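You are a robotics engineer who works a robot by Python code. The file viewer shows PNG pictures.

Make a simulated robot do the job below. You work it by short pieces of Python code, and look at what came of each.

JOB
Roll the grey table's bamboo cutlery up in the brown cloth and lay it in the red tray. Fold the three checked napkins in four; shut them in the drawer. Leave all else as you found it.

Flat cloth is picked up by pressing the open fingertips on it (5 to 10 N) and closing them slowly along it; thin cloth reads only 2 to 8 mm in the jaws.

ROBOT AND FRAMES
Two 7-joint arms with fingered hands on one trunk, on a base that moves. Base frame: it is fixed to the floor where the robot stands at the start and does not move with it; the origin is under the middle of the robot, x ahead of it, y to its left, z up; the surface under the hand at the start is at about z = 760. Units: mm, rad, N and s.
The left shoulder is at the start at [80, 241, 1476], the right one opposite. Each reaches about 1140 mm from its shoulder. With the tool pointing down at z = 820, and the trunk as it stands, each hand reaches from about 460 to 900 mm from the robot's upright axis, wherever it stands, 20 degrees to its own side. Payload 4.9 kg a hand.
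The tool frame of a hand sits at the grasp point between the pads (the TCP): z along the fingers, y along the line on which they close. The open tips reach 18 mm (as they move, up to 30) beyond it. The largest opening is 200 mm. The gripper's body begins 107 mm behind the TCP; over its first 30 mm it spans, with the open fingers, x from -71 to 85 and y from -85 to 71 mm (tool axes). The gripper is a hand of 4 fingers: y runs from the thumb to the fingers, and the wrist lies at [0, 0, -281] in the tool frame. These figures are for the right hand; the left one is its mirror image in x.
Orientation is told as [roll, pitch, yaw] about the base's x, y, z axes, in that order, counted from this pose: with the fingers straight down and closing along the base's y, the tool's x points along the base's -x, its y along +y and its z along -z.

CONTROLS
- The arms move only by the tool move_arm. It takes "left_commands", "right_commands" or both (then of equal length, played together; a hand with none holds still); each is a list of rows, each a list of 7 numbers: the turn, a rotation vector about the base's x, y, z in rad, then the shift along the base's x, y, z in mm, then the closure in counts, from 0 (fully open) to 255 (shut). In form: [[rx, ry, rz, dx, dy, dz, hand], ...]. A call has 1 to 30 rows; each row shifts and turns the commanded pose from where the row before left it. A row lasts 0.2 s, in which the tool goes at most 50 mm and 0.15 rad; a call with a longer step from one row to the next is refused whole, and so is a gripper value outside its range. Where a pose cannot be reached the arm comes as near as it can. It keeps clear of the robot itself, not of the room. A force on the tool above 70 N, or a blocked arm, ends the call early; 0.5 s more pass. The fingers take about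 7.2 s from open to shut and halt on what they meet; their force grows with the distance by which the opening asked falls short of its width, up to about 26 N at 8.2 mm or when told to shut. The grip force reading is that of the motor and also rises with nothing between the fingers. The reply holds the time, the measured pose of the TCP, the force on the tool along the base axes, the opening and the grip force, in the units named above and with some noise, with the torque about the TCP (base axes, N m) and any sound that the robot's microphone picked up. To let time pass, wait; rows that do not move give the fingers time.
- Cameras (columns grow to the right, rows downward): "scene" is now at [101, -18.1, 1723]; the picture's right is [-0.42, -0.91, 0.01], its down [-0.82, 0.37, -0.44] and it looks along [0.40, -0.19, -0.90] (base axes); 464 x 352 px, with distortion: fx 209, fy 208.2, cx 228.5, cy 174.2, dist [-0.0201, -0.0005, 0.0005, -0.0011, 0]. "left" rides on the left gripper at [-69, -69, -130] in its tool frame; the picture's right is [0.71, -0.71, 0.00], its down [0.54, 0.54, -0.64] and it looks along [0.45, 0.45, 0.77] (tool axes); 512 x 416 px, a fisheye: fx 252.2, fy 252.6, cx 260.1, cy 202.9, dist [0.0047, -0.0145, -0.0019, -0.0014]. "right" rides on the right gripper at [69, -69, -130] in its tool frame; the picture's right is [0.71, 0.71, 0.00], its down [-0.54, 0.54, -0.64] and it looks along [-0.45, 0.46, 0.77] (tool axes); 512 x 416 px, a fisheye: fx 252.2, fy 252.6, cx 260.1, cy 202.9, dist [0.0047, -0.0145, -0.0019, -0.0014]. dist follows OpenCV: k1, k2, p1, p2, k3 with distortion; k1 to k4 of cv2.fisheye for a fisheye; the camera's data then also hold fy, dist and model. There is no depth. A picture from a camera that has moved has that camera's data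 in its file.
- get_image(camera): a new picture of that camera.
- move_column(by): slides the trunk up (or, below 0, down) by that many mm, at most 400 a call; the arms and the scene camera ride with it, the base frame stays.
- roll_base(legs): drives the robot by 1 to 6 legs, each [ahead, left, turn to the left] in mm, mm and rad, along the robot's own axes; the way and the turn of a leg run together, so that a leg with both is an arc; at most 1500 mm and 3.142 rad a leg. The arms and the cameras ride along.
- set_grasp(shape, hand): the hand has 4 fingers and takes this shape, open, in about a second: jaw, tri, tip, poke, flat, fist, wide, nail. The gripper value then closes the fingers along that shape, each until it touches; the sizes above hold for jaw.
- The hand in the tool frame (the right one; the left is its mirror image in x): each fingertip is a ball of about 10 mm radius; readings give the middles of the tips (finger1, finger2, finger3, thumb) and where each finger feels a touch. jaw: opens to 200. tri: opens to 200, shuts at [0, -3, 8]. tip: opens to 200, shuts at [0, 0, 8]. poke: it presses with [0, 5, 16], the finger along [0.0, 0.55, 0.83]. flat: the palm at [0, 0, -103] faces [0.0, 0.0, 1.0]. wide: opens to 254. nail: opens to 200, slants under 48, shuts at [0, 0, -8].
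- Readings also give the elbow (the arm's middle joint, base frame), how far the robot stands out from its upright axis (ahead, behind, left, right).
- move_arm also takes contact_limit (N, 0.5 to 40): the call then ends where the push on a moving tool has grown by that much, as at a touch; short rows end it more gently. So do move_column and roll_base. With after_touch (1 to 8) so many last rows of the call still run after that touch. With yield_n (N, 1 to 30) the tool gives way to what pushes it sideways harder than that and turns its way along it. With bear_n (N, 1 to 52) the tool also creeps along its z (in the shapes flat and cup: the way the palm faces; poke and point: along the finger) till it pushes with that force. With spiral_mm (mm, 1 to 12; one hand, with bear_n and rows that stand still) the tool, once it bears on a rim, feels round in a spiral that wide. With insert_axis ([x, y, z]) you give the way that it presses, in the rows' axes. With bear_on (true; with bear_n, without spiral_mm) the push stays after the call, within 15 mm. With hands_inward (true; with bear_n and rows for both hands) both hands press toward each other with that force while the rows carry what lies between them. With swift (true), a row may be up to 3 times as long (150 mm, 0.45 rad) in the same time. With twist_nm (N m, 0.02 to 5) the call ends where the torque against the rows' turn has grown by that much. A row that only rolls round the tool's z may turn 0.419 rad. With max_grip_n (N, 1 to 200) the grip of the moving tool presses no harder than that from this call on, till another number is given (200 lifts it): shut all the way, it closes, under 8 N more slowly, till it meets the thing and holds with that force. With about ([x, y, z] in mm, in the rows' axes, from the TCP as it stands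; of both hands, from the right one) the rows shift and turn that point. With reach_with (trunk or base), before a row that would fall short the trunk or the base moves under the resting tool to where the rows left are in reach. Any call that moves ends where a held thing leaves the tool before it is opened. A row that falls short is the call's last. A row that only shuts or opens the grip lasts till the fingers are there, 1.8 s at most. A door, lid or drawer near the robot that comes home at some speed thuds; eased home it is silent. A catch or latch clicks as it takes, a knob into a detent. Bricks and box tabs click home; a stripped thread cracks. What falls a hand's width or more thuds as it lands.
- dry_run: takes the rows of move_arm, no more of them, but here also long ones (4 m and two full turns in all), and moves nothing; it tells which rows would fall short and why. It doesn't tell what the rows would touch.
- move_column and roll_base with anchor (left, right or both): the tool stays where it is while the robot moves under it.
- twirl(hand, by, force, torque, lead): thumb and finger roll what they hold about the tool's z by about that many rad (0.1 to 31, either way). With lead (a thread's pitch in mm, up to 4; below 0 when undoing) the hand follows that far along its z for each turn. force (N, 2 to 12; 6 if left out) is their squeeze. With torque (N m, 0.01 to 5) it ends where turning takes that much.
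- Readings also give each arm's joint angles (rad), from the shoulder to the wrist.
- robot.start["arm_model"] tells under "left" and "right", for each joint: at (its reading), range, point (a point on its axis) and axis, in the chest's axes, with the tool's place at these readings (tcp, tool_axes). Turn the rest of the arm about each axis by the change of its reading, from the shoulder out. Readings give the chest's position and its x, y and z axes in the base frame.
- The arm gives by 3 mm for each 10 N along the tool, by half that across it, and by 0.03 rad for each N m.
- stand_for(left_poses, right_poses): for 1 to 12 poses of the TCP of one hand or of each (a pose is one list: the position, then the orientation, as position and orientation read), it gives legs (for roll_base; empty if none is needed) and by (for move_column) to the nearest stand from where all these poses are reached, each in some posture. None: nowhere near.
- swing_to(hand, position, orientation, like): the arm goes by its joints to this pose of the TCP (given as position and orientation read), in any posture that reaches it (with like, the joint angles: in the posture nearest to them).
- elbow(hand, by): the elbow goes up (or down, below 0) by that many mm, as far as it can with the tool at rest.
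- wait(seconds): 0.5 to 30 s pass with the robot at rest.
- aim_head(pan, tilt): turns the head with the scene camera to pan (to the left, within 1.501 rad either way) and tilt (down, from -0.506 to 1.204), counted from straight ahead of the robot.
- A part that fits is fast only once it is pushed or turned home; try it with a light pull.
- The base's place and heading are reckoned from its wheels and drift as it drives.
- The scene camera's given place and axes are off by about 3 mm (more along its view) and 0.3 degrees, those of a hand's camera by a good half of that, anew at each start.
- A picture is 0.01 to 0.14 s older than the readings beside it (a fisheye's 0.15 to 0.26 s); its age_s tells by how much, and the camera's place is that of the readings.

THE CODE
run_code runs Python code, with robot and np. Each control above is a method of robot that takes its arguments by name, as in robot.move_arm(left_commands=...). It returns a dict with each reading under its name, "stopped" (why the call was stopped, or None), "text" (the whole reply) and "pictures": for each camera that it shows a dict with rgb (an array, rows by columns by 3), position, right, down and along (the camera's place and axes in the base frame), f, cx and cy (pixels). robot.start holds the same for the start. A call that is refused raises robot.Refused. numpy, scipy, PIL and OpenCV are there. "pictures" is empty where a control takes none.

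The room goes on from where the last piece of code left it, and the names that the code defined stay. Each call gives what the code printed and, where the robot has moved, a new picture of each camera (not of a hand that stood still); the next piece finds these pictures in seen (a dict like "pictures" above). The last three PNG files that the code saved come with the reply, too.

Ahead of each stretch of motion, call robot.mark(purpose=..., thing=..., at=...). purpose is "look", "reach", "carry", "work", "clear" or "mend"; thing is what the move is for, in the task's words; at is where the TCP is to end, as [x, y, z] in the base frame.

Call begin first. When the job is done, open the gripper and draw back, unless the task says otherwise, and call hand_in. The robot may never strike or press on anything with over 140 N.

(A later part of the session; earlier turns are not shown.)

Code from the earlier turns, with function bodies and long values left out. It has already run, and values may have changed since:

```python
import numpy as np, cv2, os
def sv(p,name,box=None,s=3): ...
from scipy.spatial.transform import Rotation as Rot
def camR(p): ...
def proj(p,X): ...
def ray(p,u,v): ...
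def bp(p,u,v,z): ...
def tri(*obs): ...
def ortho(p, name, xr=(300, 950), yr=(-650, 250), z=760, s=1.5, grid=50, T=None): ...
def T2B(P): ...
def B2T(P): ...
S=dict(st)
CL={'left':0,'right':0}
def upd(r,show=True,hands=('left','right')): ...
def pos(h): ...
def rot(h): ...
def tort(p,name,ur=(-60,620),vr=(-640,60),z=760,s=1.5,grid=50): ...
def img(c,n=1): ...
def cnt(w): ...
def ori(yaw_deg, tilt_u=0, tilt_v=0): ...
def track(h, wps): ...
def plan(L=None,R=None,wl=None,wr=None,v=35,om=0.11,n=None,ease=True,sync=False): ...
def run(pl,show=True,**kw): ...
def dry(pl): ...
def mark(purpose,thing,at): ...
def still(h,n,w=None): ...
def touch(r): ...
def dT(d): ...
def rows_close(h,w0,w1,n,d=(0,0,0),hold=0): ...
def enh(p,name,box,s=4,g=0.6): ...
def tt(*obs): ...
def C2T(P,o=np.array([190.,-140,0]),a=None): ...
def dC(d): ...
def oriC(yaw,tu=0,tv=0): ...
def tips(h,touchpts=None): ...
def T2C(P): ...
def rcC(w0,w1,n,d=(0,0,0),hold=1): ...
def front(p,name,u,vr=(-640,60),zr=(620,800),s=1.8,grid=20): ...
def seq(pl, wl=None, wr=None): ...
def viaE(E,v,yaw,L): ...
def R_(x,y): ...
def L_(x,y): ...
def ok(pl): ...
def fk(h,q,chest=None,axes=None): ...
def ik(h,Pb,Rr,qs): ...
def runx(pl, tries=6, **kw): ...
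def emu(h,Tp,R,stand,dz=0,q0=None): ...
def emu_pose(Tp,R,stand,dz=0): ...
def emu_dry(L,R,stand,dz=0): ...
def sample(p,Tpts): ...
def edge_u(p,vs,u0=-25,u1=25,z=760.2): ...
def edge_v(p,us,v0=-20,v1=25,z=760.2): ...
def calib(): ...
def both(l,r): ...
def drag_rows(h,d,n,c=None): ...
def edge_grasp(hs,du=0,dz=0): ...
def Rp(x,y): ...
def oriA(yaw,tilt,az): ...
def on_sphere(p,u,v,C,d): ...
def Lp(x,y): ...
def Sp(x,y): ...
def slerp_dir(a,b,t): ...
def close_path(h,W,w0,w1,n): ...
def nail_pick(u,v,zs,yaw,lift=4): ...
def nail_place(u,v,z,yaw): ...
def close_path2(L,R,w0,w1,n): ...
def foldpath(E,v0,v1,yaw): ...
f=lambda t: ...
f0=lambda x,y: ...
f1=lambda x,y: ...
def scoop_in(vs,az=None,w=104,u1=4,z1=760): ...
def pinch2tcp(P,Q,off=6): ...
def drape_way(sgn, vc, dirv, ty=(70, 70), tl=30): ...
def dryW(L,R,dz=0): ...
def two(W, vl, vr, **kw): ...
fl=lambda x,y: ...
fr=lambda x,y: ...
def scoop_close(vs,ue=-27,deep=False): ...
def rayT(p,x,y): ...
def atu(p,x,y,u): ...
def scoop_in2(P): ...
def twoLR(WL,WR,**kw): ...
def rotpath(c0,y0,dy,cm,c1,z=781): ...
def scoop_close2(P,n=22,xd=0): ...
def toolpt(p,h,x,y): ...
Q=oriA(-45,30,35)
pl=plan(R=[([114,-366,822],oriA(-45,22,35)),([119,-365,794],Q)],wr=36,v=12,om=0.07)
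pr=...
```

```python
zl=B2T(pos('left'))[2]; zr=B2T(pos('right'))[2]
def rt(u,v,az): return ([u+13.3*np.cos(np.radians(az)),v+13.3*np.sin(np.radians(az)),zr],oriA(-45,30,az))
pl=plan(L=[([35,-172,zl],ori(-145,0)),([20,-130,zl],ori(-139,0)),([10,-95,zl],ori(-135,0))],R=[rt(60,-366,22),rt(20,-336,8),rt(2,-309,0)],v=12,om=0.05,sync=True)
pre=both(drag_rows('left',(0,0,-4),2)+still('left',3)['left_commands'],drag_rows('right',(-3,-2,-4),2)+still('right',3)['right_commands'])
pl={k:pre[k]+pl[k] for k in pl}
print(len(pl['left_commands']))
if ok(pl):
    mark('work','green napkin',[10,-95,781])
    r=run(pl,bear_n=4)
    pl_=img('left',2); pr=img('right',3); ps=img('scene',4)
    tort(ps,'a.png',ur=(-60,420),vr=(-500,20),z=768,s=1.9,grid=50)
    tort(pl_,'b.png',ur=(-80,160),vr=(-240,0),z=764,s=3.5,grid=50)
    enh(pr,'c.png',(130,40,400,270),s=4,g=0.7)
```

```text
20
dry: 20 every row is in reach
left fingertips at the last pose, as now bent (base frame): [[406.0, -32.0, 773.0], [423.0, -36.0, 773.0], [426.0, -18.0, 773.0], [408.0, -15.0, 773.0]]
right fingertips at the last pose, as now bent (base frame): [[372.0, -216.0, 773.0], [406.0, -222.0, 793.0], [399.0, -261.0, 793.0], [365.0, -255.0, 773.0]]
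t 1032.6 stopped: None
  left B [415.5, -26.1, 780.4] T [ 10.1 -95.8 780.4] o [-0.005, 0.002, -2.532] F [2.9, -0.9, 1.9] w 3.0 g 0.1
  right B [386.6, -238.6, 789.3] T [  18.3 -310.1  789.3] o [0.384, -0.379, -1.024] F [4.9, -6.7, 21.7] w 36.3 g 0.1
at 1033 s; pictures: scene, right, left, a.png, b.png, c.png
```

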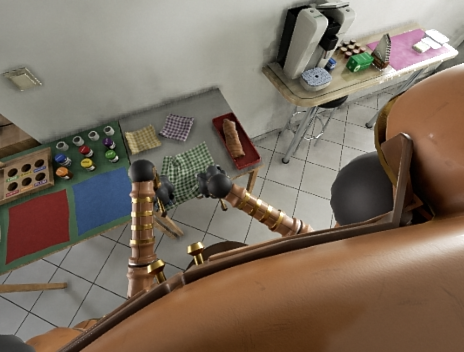

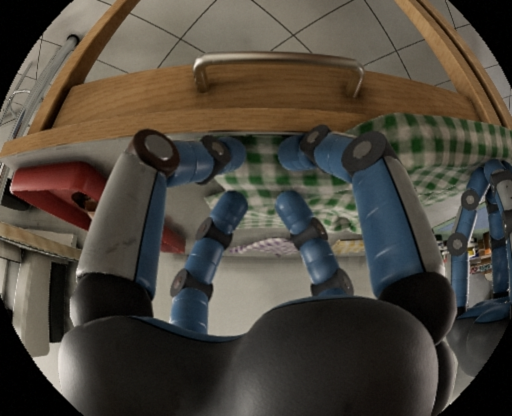

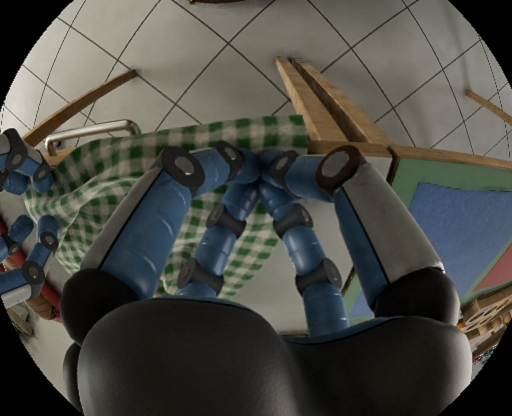

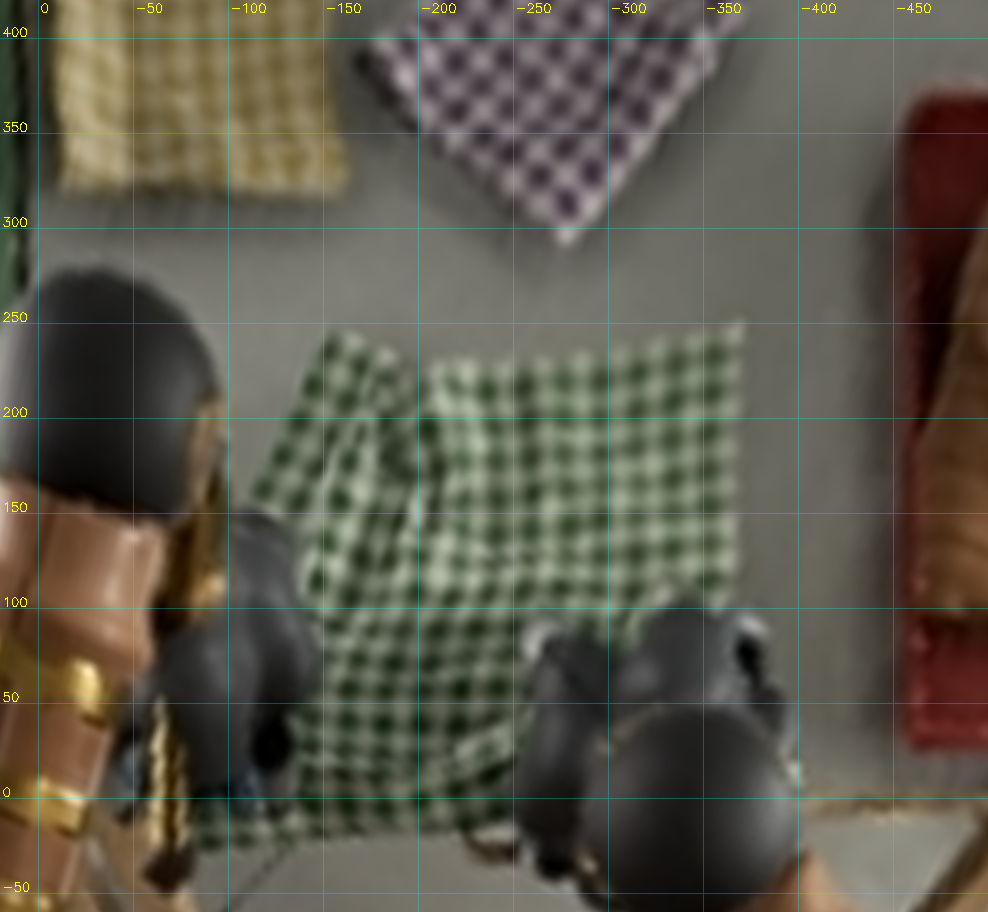

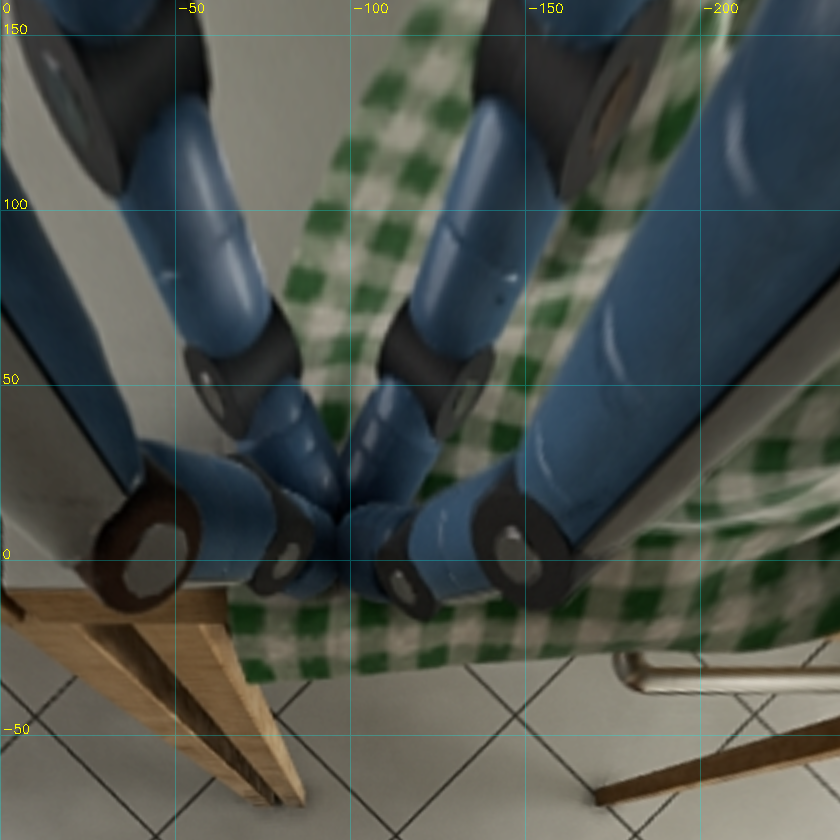

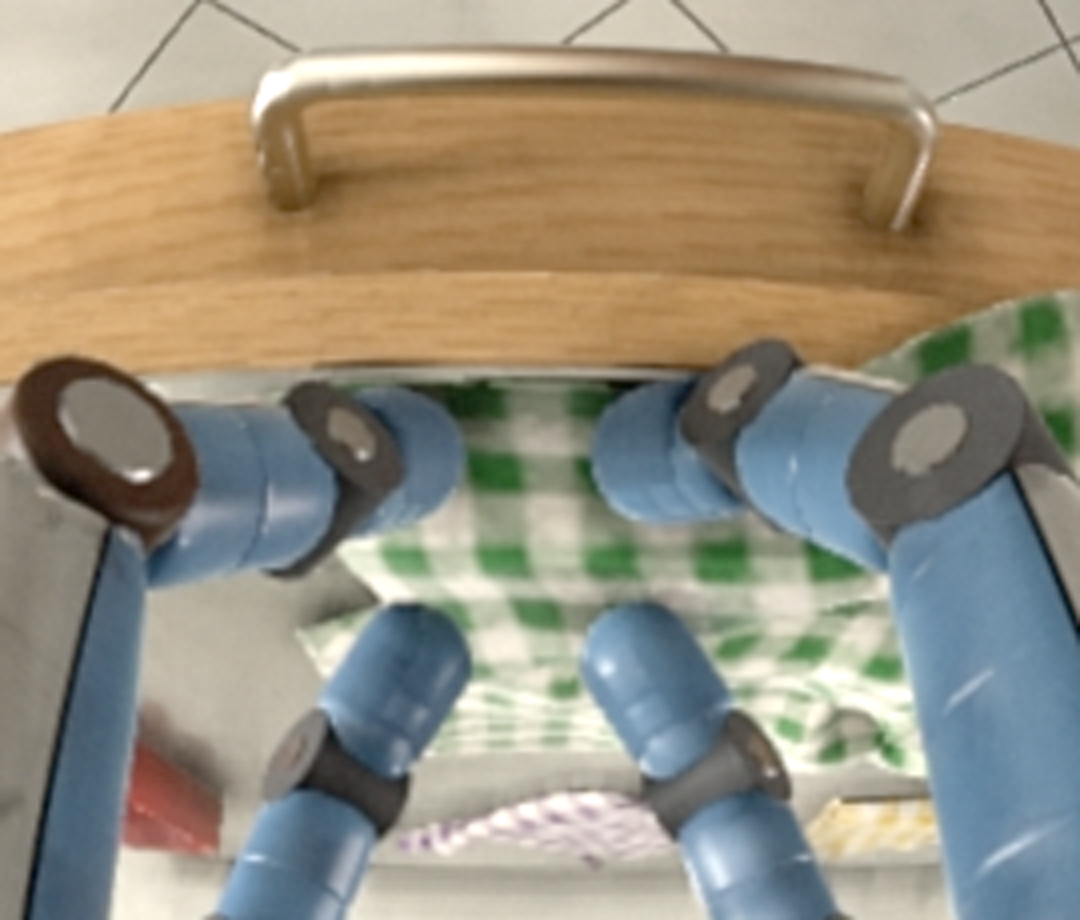

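```python
Q=ori(-45,30)
pl=plan(R=[([20,-310,806],Q),([46,-310,810],Q),([50,-310,793],Q)],v=14)
if ok(pl):
    mark('reach','green napkin',[50,-310,789])
    r=run(pl)
    rows=still('right',4)['right_commands']+drag_rows('right',(-36,0,0),5)
    mark('work','green napkin',[16,-310,789])
    r=run({'right_commands':rows},bear_n=4)
    pr=img('right',3); enh(pr,'c.png',(130,40,400,270),s=4,g=0.7)
```

```text
dry: 7 every row is in reach
right fingertips at the last pose, as now bent (base frame): [[407.0, -218.0, 768.0], [441.0, -225.0, 788.0], [434.0, -264.0, 787.0], [401.0, -258.0, 768.0]]
t 1035.1 stopped: None
  right B [415.8, -242.1, 787.4] T [  47.6 -308.5  787.4] o [0.387, -0.346, -1.031] F [0.2, -2.7, 5.1] w 37.0 g 0.0
t 1037.5 stopped: None
  right B [386.3, -235.2, 786.0] T [  17.4 -306.8  786. ] o [0.394, -0.349, -1.031] F [6.3, -2.4, 14.1] w 36.3 g 0.0
at 1038 s; pictures: scene, right, c.png
```

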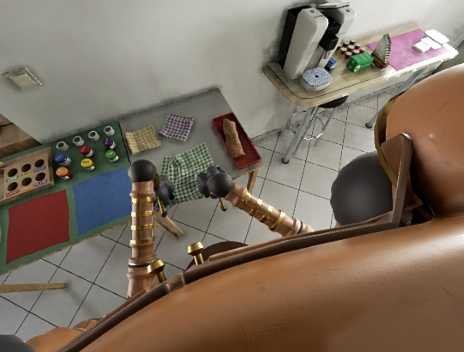

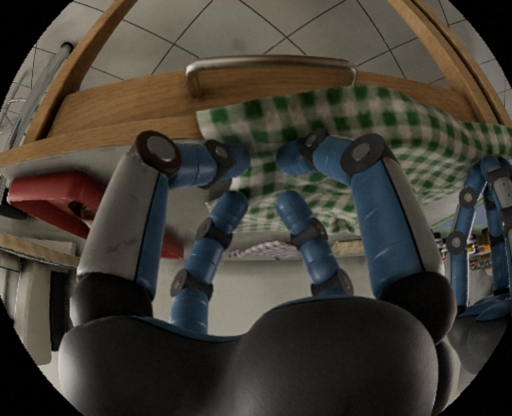

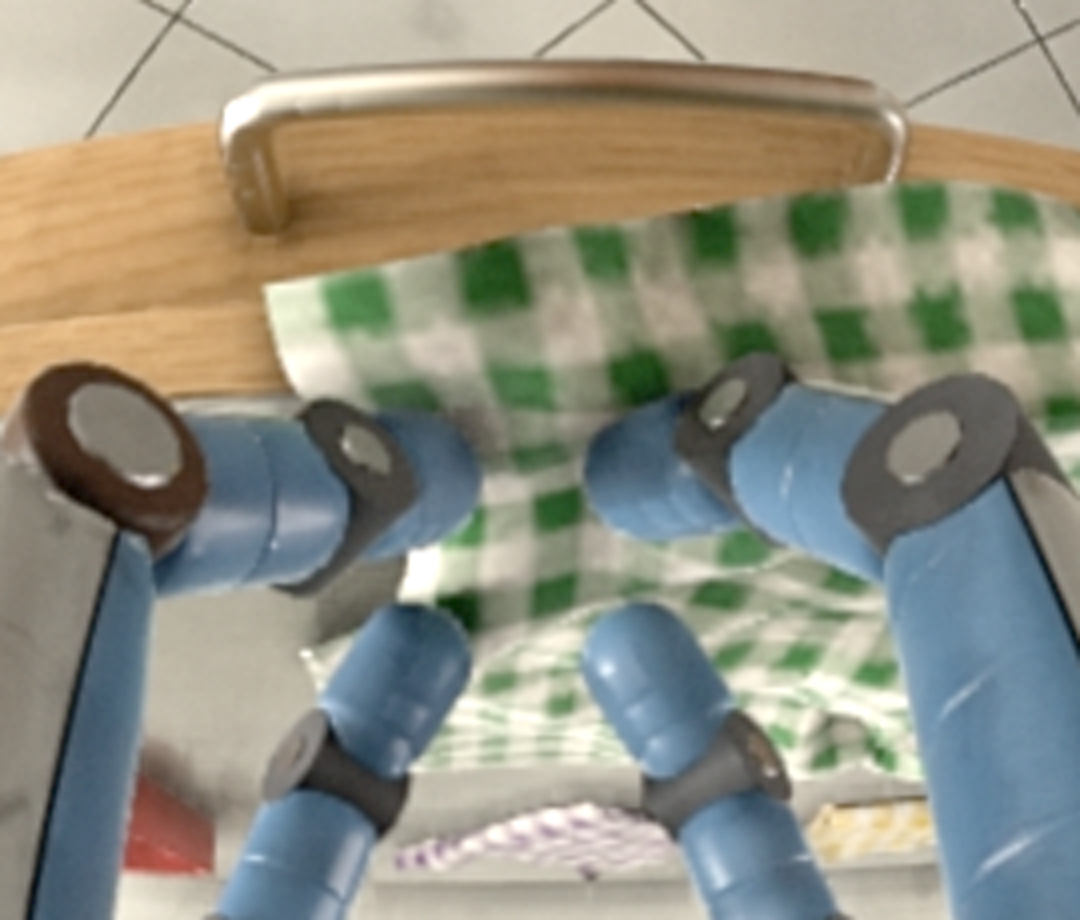

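```python
QL,QR=ori(-135,50),ori(-45,50)
vL,vR=-90,-321
pl=plan(L=[([8,-95,803],ori(-135,3)),([-22,-92,828],ori(-135,26)),([-52,vL,806],ori(-135,45)),([-50,vL,753],QL),([-24,vL,750],QL),([21,vL,750],QL)],
        R=[([14,-309,810],ori(-45,30)),([-22,-316,828],ori(-45,35)),([-52,vR,806],ori(-45,45)),([-50,vR,755],QR),([-24,vR,752],QR),([21,vR,752],QR)],wl=114,wr=108,v=11.5,om=0.08,sync=True)
for h in ('left','right'):
    for i in range(2): pl[h+'_commands'][i][6]=CL[h]
print(len(pl['left_commands']))
if ok(pl):
    mark('reach','green napkin',[21,vL,750])
    r=run(pl)
    pl_=img('left',2); pr=img('right',2); ps=img('scene',4)
    enh(pl_,'a.png',(100,40,420,300),s=3,g=0.8)
    enh(pr,'b.png',(100,40,420,300),s=3,g=0.8)
    tort(ps,'c.png',ur=(-60,420),vr=(-500,20),z=768,s=1.9,grid=50)
```

```text
25
dry: 25 every row is in reach
left fingertips at the last pose, as now bent (base frame): [[427.0, -31.0, 736.0], [438.0, -32.0, 749.0], [441.0, -16.0, 749.0], [430.0, -14.0, 736.0]]
right fingertips at the last pose, as now bent (base frame): [[382.0, -231.0, 727.0], [408.0, -234.0, 756.0], [401.0, -273.0, 756.0], [376.0, -266.0, 729.0]]
t 1043.8 stopped: None
  left B [427.5, -22.0, 748.0] T [ 21.3 -89.7 748. ] o [0.705, 0.567, -2.309] F [0.6, -0.8, -0.4] w 113.2 g 0.1
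  right B [385.8, -250.4, 745.3] T [  19.5 -321.8  745.3] o [0.695, -0.566, -1.173] F [0.0, -0.8, -1.7] w 107.6 g 0.1
at 1044 s; pictures: scene, right, left, a.png, b.png, c.png
```

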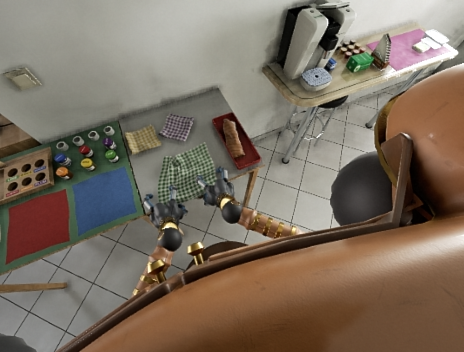

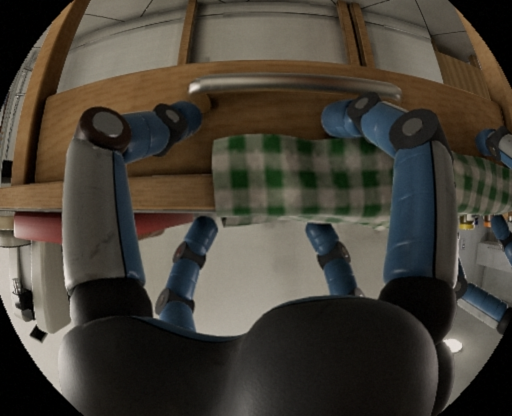

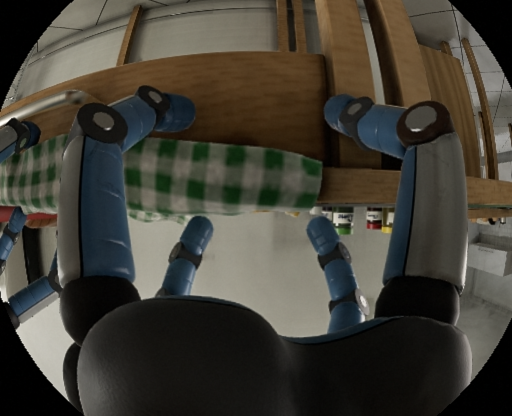

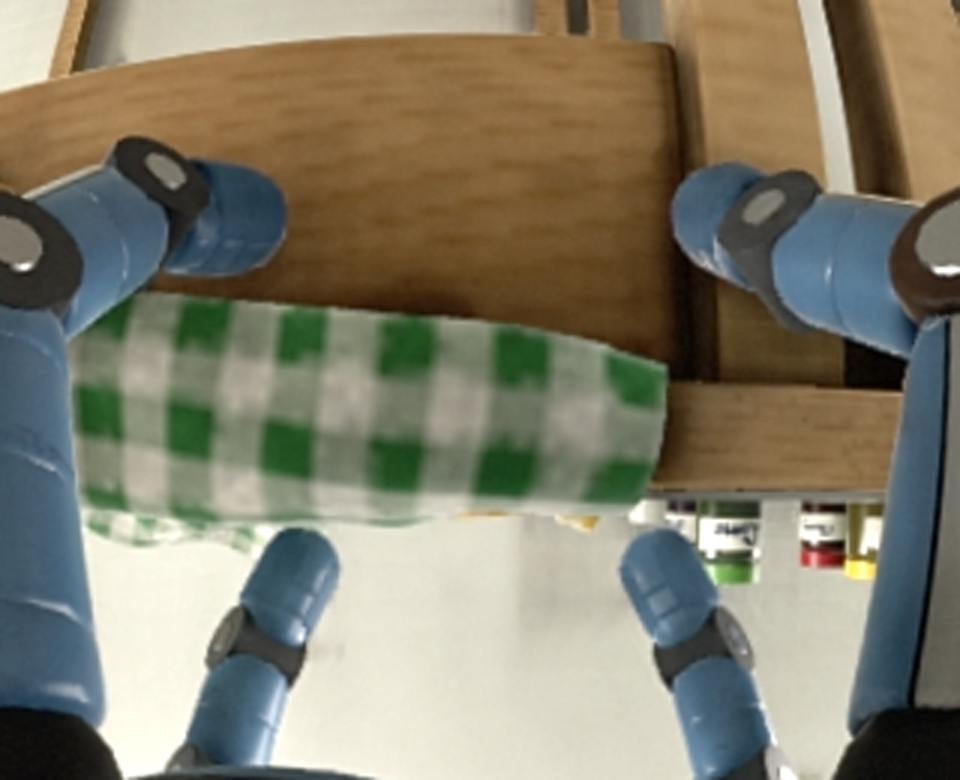

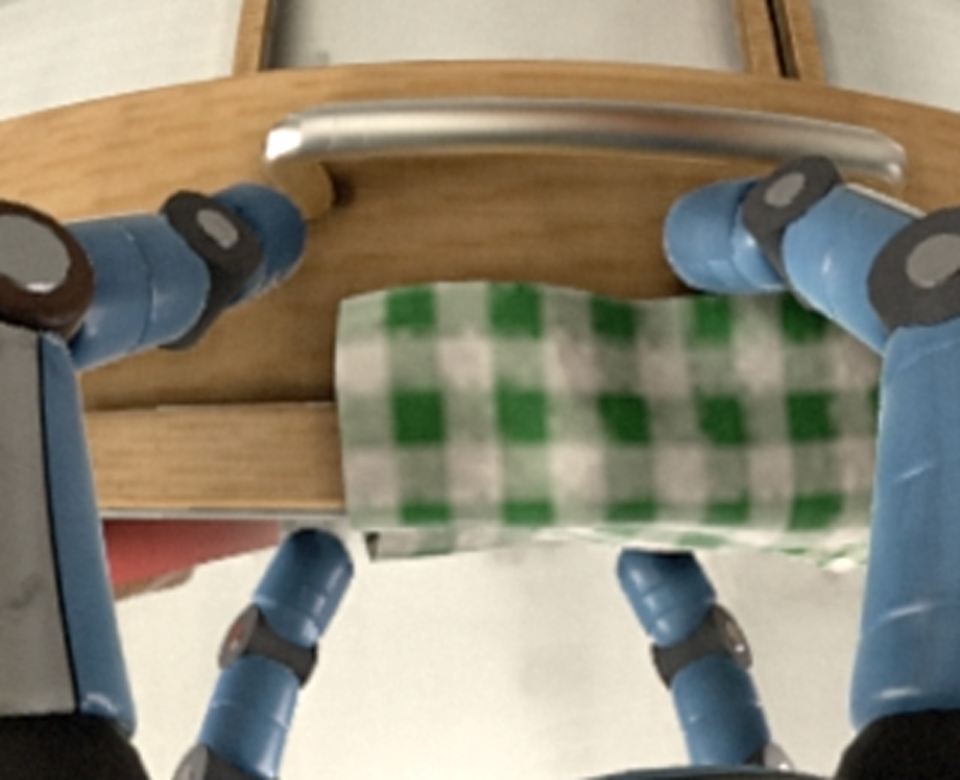

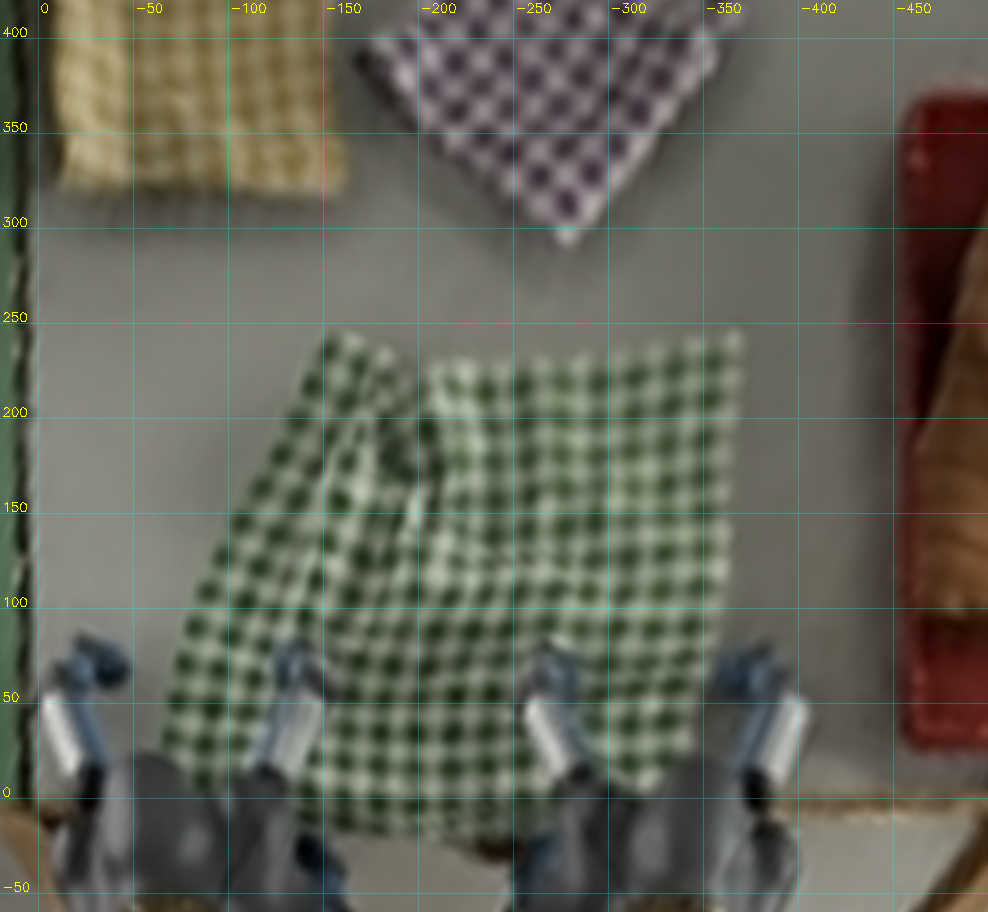

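```python
eL=atu(pl_,100+665/3,40+400/3,-18); eR=atu(pr,100+340/3,40+350/3,-14); print(eL,eR)
vL=float(eL[1]-24); vR=float(eR[1]+24); print(vL,vR)
pl=scoop_close2({'left':(vL,-25,True),'right':(vR,-27,True)},n=22,xd=2)
if ok(pl):
    mark('reach','green napkin',[-25,vL,779])
    r=runx(pl,max_grip_n=12)
    pl_=img('left',2); pr=img('right',2)
    enh(pl_,'a.png',(130,60,400,270),s=4,g=0.8)
    enh(pr,'b.png',(130,60,400,270),s=4,g=0.8)
```

```text
[-18.  -59.4 741.5] [ -14.  -346.6  729.9]
-83.4 -322.6
dry: 23 every row is in reach
left fingertips at the last pose, as now bent (base frame): [[352.0, -50.0, 738.0], [411.0, -60.0, 810.0], [427.0, 33.0, 810.0], [368.0, 43.0, 737.0]]
right fingertips at the last pose, as now bent (base frame): [[325.0, -194.0, 740.0], [382.0, -205.0, 808.0], [366.0, -292.0, 808.0], [309.0, -283.0, 739.0]]
 (notice in row 18 )
t 1049.5 stopped: None
  left B [383.5, -8.2, 778.9] T [-24.5 -83.7 778.9] o [0.705, 0.567, -2.309] F [1.0, 0.5, -1.0] w 18.8 g 12.2
  right B [341.0, -242.5, 779.4] T [ -26.  -321.8  779.4] o [0.695, -0.566, -1.173] F [0.3, -0.1, -1.1] w 0.0 g 2.6
at 1051 s; pictures: scene, right, left, a.png, b.png
```

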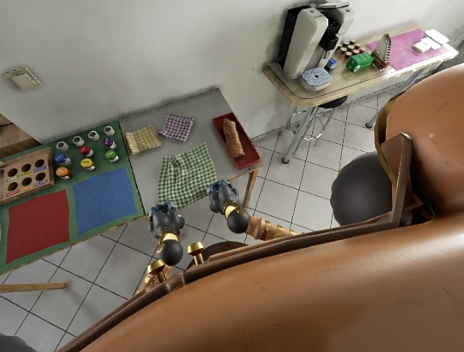

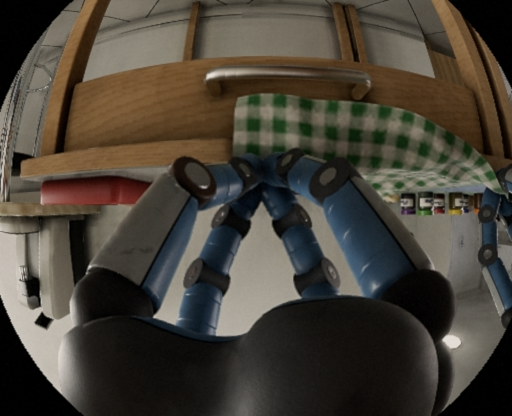

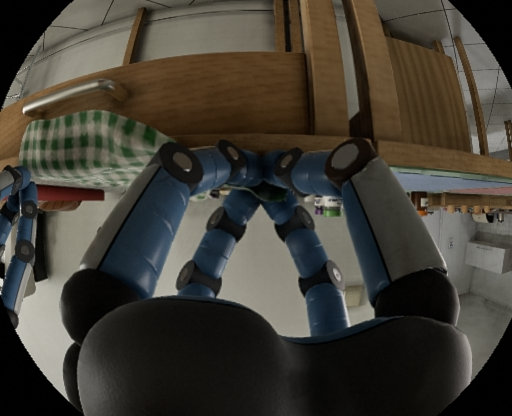

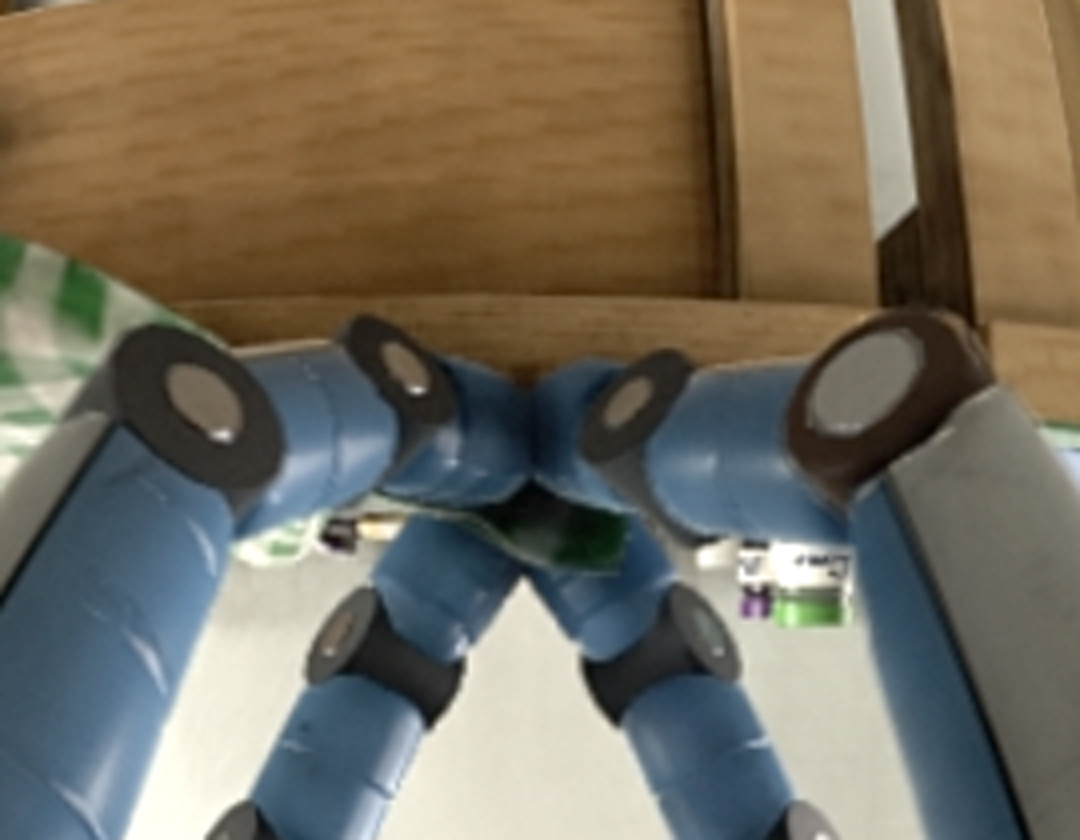

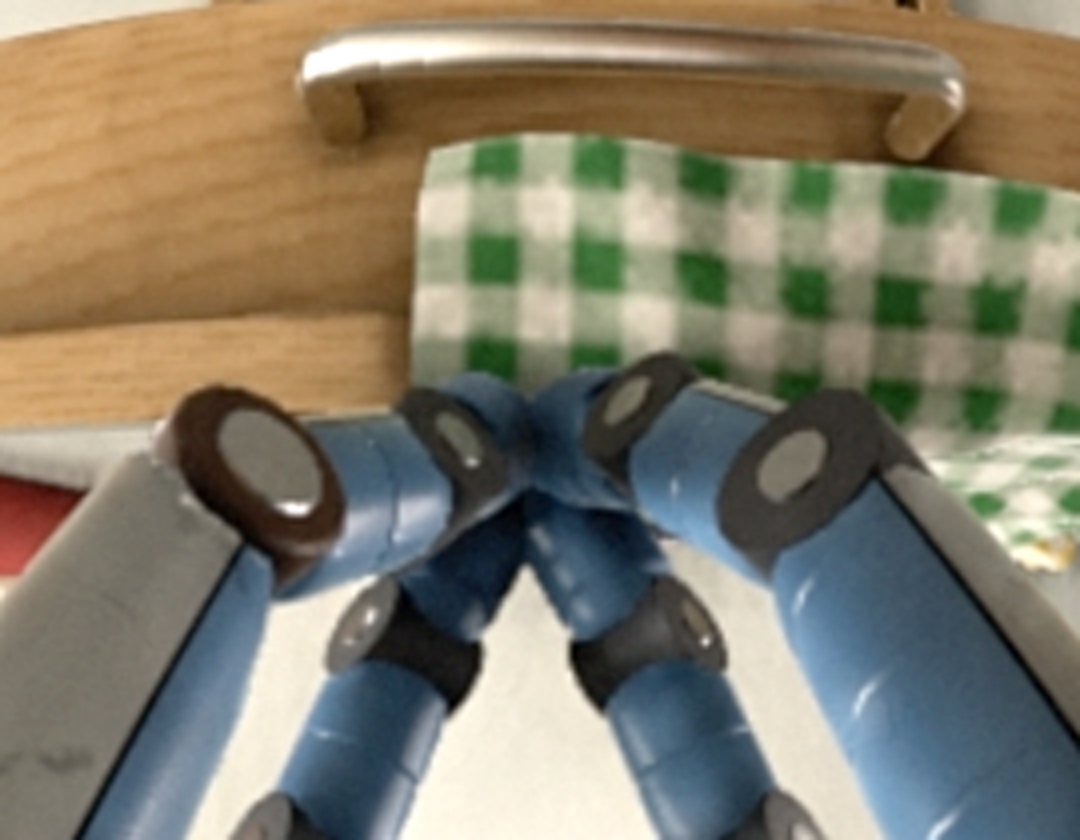

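```python
print([atu(pr,130+x/4,60+y/4,u).tolist() for x,y in ((430,150),(760,158)) for u in (-8,-18)])
Q=ori(-45,50)
pl=plan(R=[([-40,-322,779],Q),([-36,-322,768],Q),([-13,-322,753],Q)],wr=96,n=16,ease=False)
# open first, so the pose only sinks once the upper tips are above the table
if ok(pl):
    mark('mend','green napkin',[-13,-322,746])
    r=run(pl)
    r=robot.move_arm(right_commands=drag_rows('right',(0,0,-11),4),contact_limit=5); upd(r,True,['right'])
    pr=img('right',2)
    enh(pr,'b.png',(100,40,420,300),s=3,g=0.8)
```

```text
[[-8.0, -339.3, 707.5], [-18.0, -338.3, 712.1], [-8.0, -275.8, 708.2], [-18.0, -278.3, 712.7]]
dry: 16 every row is in reach
right fingertips at the last pose, as now bent (base frame): [[357.0, -238.0, 741.0], [367.0, -239.0, 752.0], [365.0, -256.0, 753.0], [354.0, -253.0, 741.0]]
t 1054.8 stopped: None
  right B [353.7, -244.7, 753.0] T [ -13.1 -321.8  753. ] o [0.698, -0.574, -1.175] F [1.0, -0.2, -2.4] w 95.0 g 0.1
t 1056.4 stopped: stopped in row 4 (right hand): the force on the tool changed by as much as was asked; the commanded pose now lies on the row's line, as far along as the tool got
  right B [352.9, -244.2, 744.1] T [ -14.  -321.4  744.1] o [0.702, -0.574, -1.175] F [1.3, -0.4, -0.2] w 95.7 g 0.1
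at 1056 s; pictures: scene, right, b.png
```

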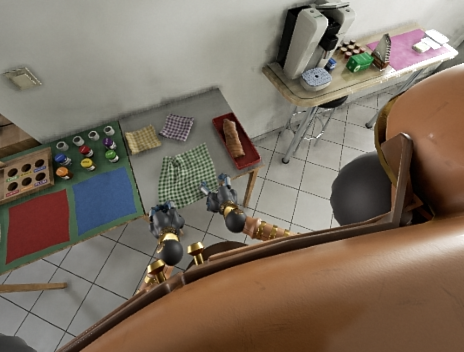

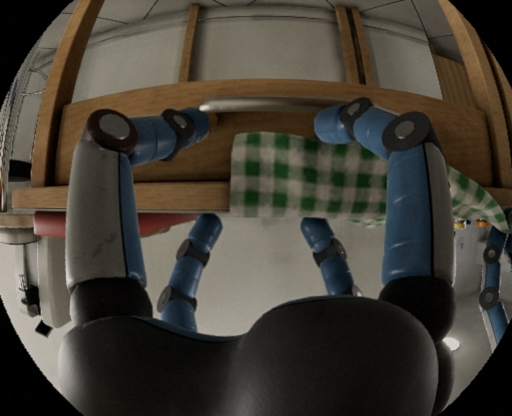

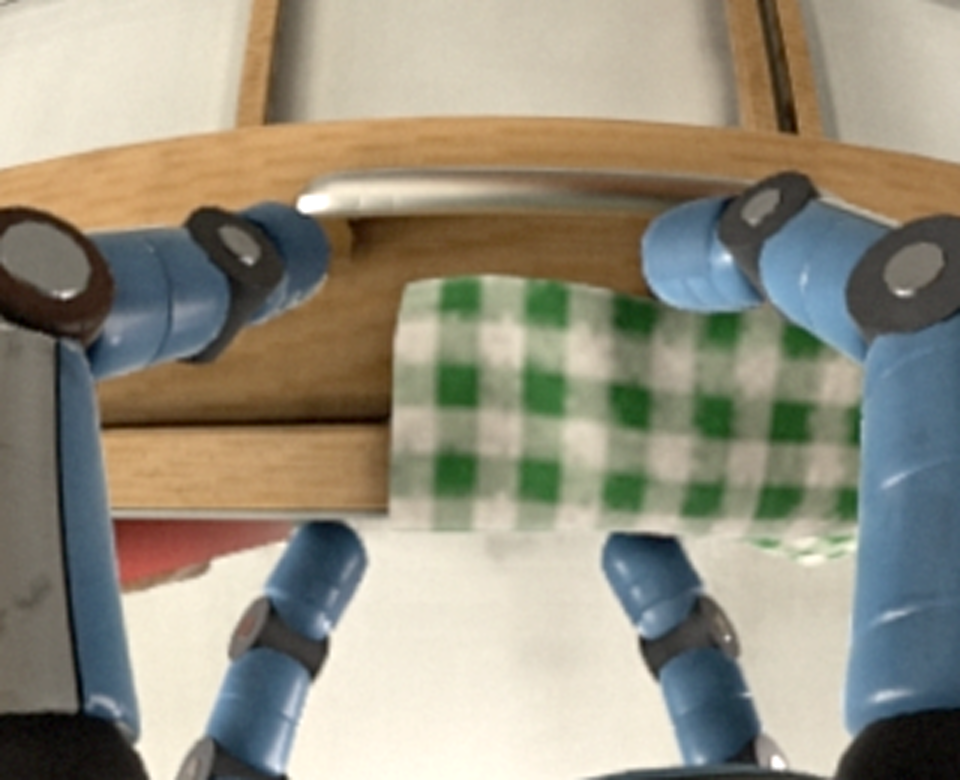

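```python
rows=drag_rows('right',(0,0,-1.2),1)+drag_rows('right',(22,0,0),4)
r=run({'right_commands':rows})
pr=img('right',2)
enh(pr,'b.png',(100,40,420,300),s=3,g=0.8)
```

```text
t 1057.9 stopped: None
  right B [374.1, -248.2, 744.5] T [   7.6 -321.7  744.5] o [0.705, -0.578, -1.176] F [-1.7, -1.1, 2.2] w 95.4 g 0.0
at 1058 s; pictures: scene, right, b.png
```

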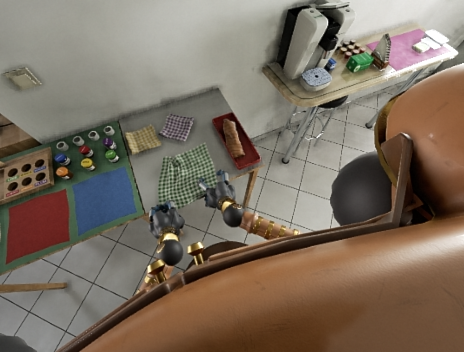

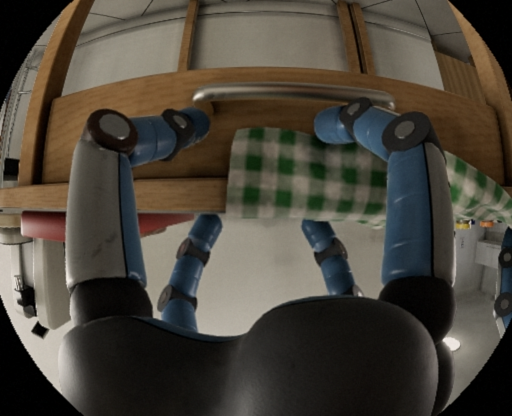

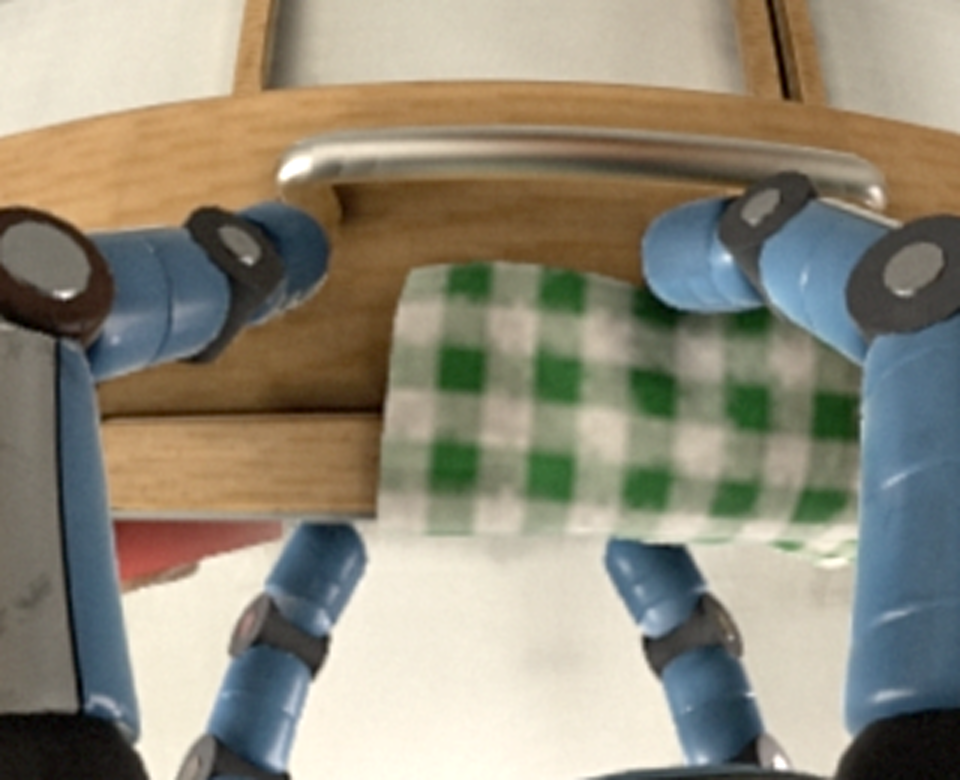

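```python
rows=[[0,0,0]+dT(np.array([5,0,0.4]))+[cnt(102)] for i in range(5)]
r=run({'right_commands':rows},contact_limit=12)
pr=img('right',2)
enh(pr,'b.png',(100,40,420,300),s=3,g=0.8)
print(robot.dry_run(right_commands=still('right',1)['right_commands'])['text'])
```

```text
t 1059.5 stopped: None
  right B [399.1, -253.0, 745.0] T [  33.  -322.1  745. ] o [0.698, -0.573, -1.175] F [0.4, -0.9, -2.0] w 101.6 g 0.0
every row is in reach
right fingertips at the last pose, as now bent (base frame): [[386.0, -208.0, 707.0], [440.0, -216.0, 773.0], [425.0, -301.0, 773.0], [371.0, -292.0, 707.0]]
at 1060 s; pictures: scene, right, b.png
```

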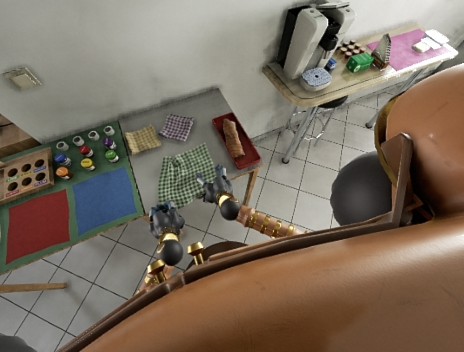

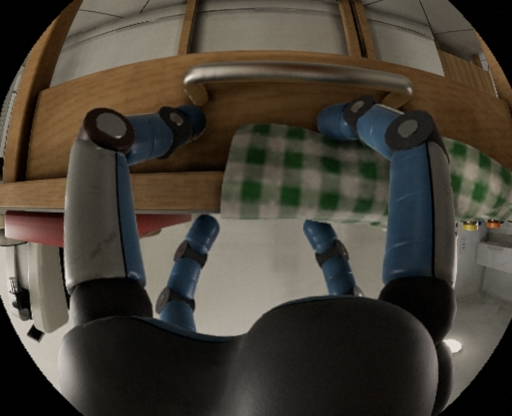

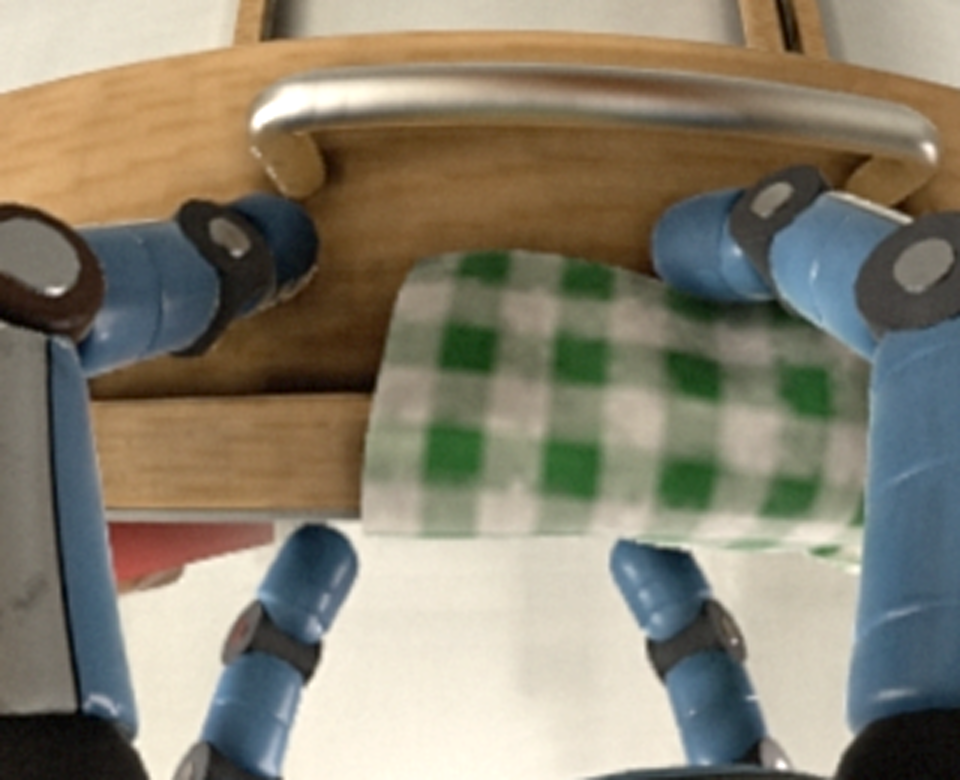

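```python
Q=ori(-45,50)
pl=plan(R=[([-5,-322,750],Q),([-42,-321,756],Q),([-44,-318,800],ori(-45,44)),([-5,-314,818],ori(-45,33)),([20,-313,803],ori(-45,28)),([20,-313,794],ori(-45,28))],wr=30,v=13,om=0.08)
n=len(pl['right_commands'])
for i in range(5): pl['right_commands'][i][6]=CL['right']
print(n)
if ok(pl):
    mark('mend','green napkin',[20,-313,788])
    r=run(pl)
    pr=img('right',2)
    enh(pr,'a.png',(130,40,400,270),s=4,g=0.7)
```

```text
18
dry: 18 every row is in reach
right fingertips at the last pose, as now bent (base frame): [[362.0, -194.0, 767.0], [437.0, -207.0, 807.0], [422.0, -292.0, 807.0], [347.0, -278.0, 766.0]]
t 1063.6 stopped: None
  right B [388.4, -241.4, 794.2] T [  20.5 -312.5  794.2] o [0.363, -0.337, -1.018] F [1.0, 0.2, -0.6] w 29.0 g 0.0
at 1064 s; pictures: scene, right, a.png
```

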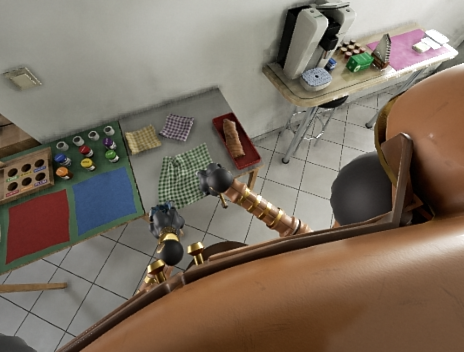

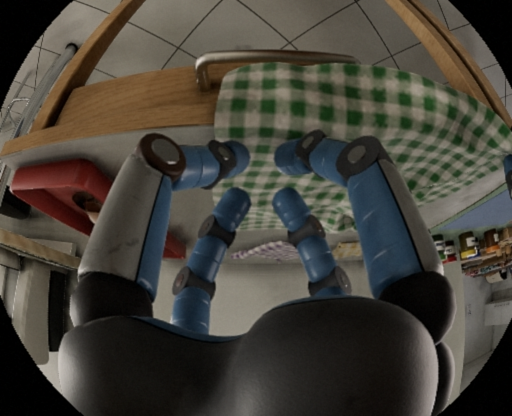

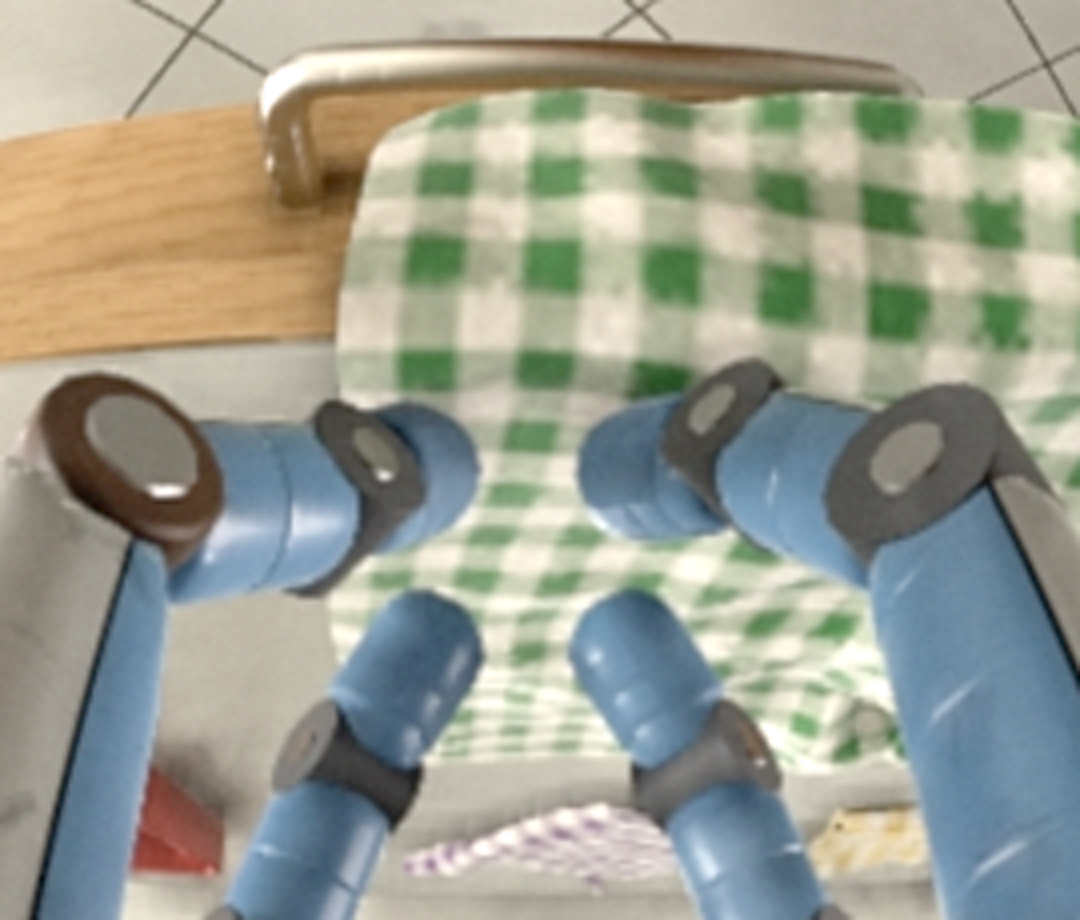

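```python
rows=drag_rows('right',(0,0,-4),1)+still('right',4)['right_commands']+drag_rows('right',(27,0,0),5)
r=run({'right_commands':rows},bear_n=5)
pr=img('right',2); enh(pr,'a.png',(130,40,400,270),s=4,g=0.7)
pl_=img('left',2); enh(pl_,'b.png',(0,60,200,260),s=4,g=0.7)
```

```text
t 1065.9 stopped: None
  right B [415.8, -246.1, 788.3] T [  48.3 -312.4  788.3] o [0.36, -0.337, -1.018] F [-0.1, -0.5, 0.2] w 30.0 g 0.1
at 1067 s; pictures: scene, right, a.png, b.png
```

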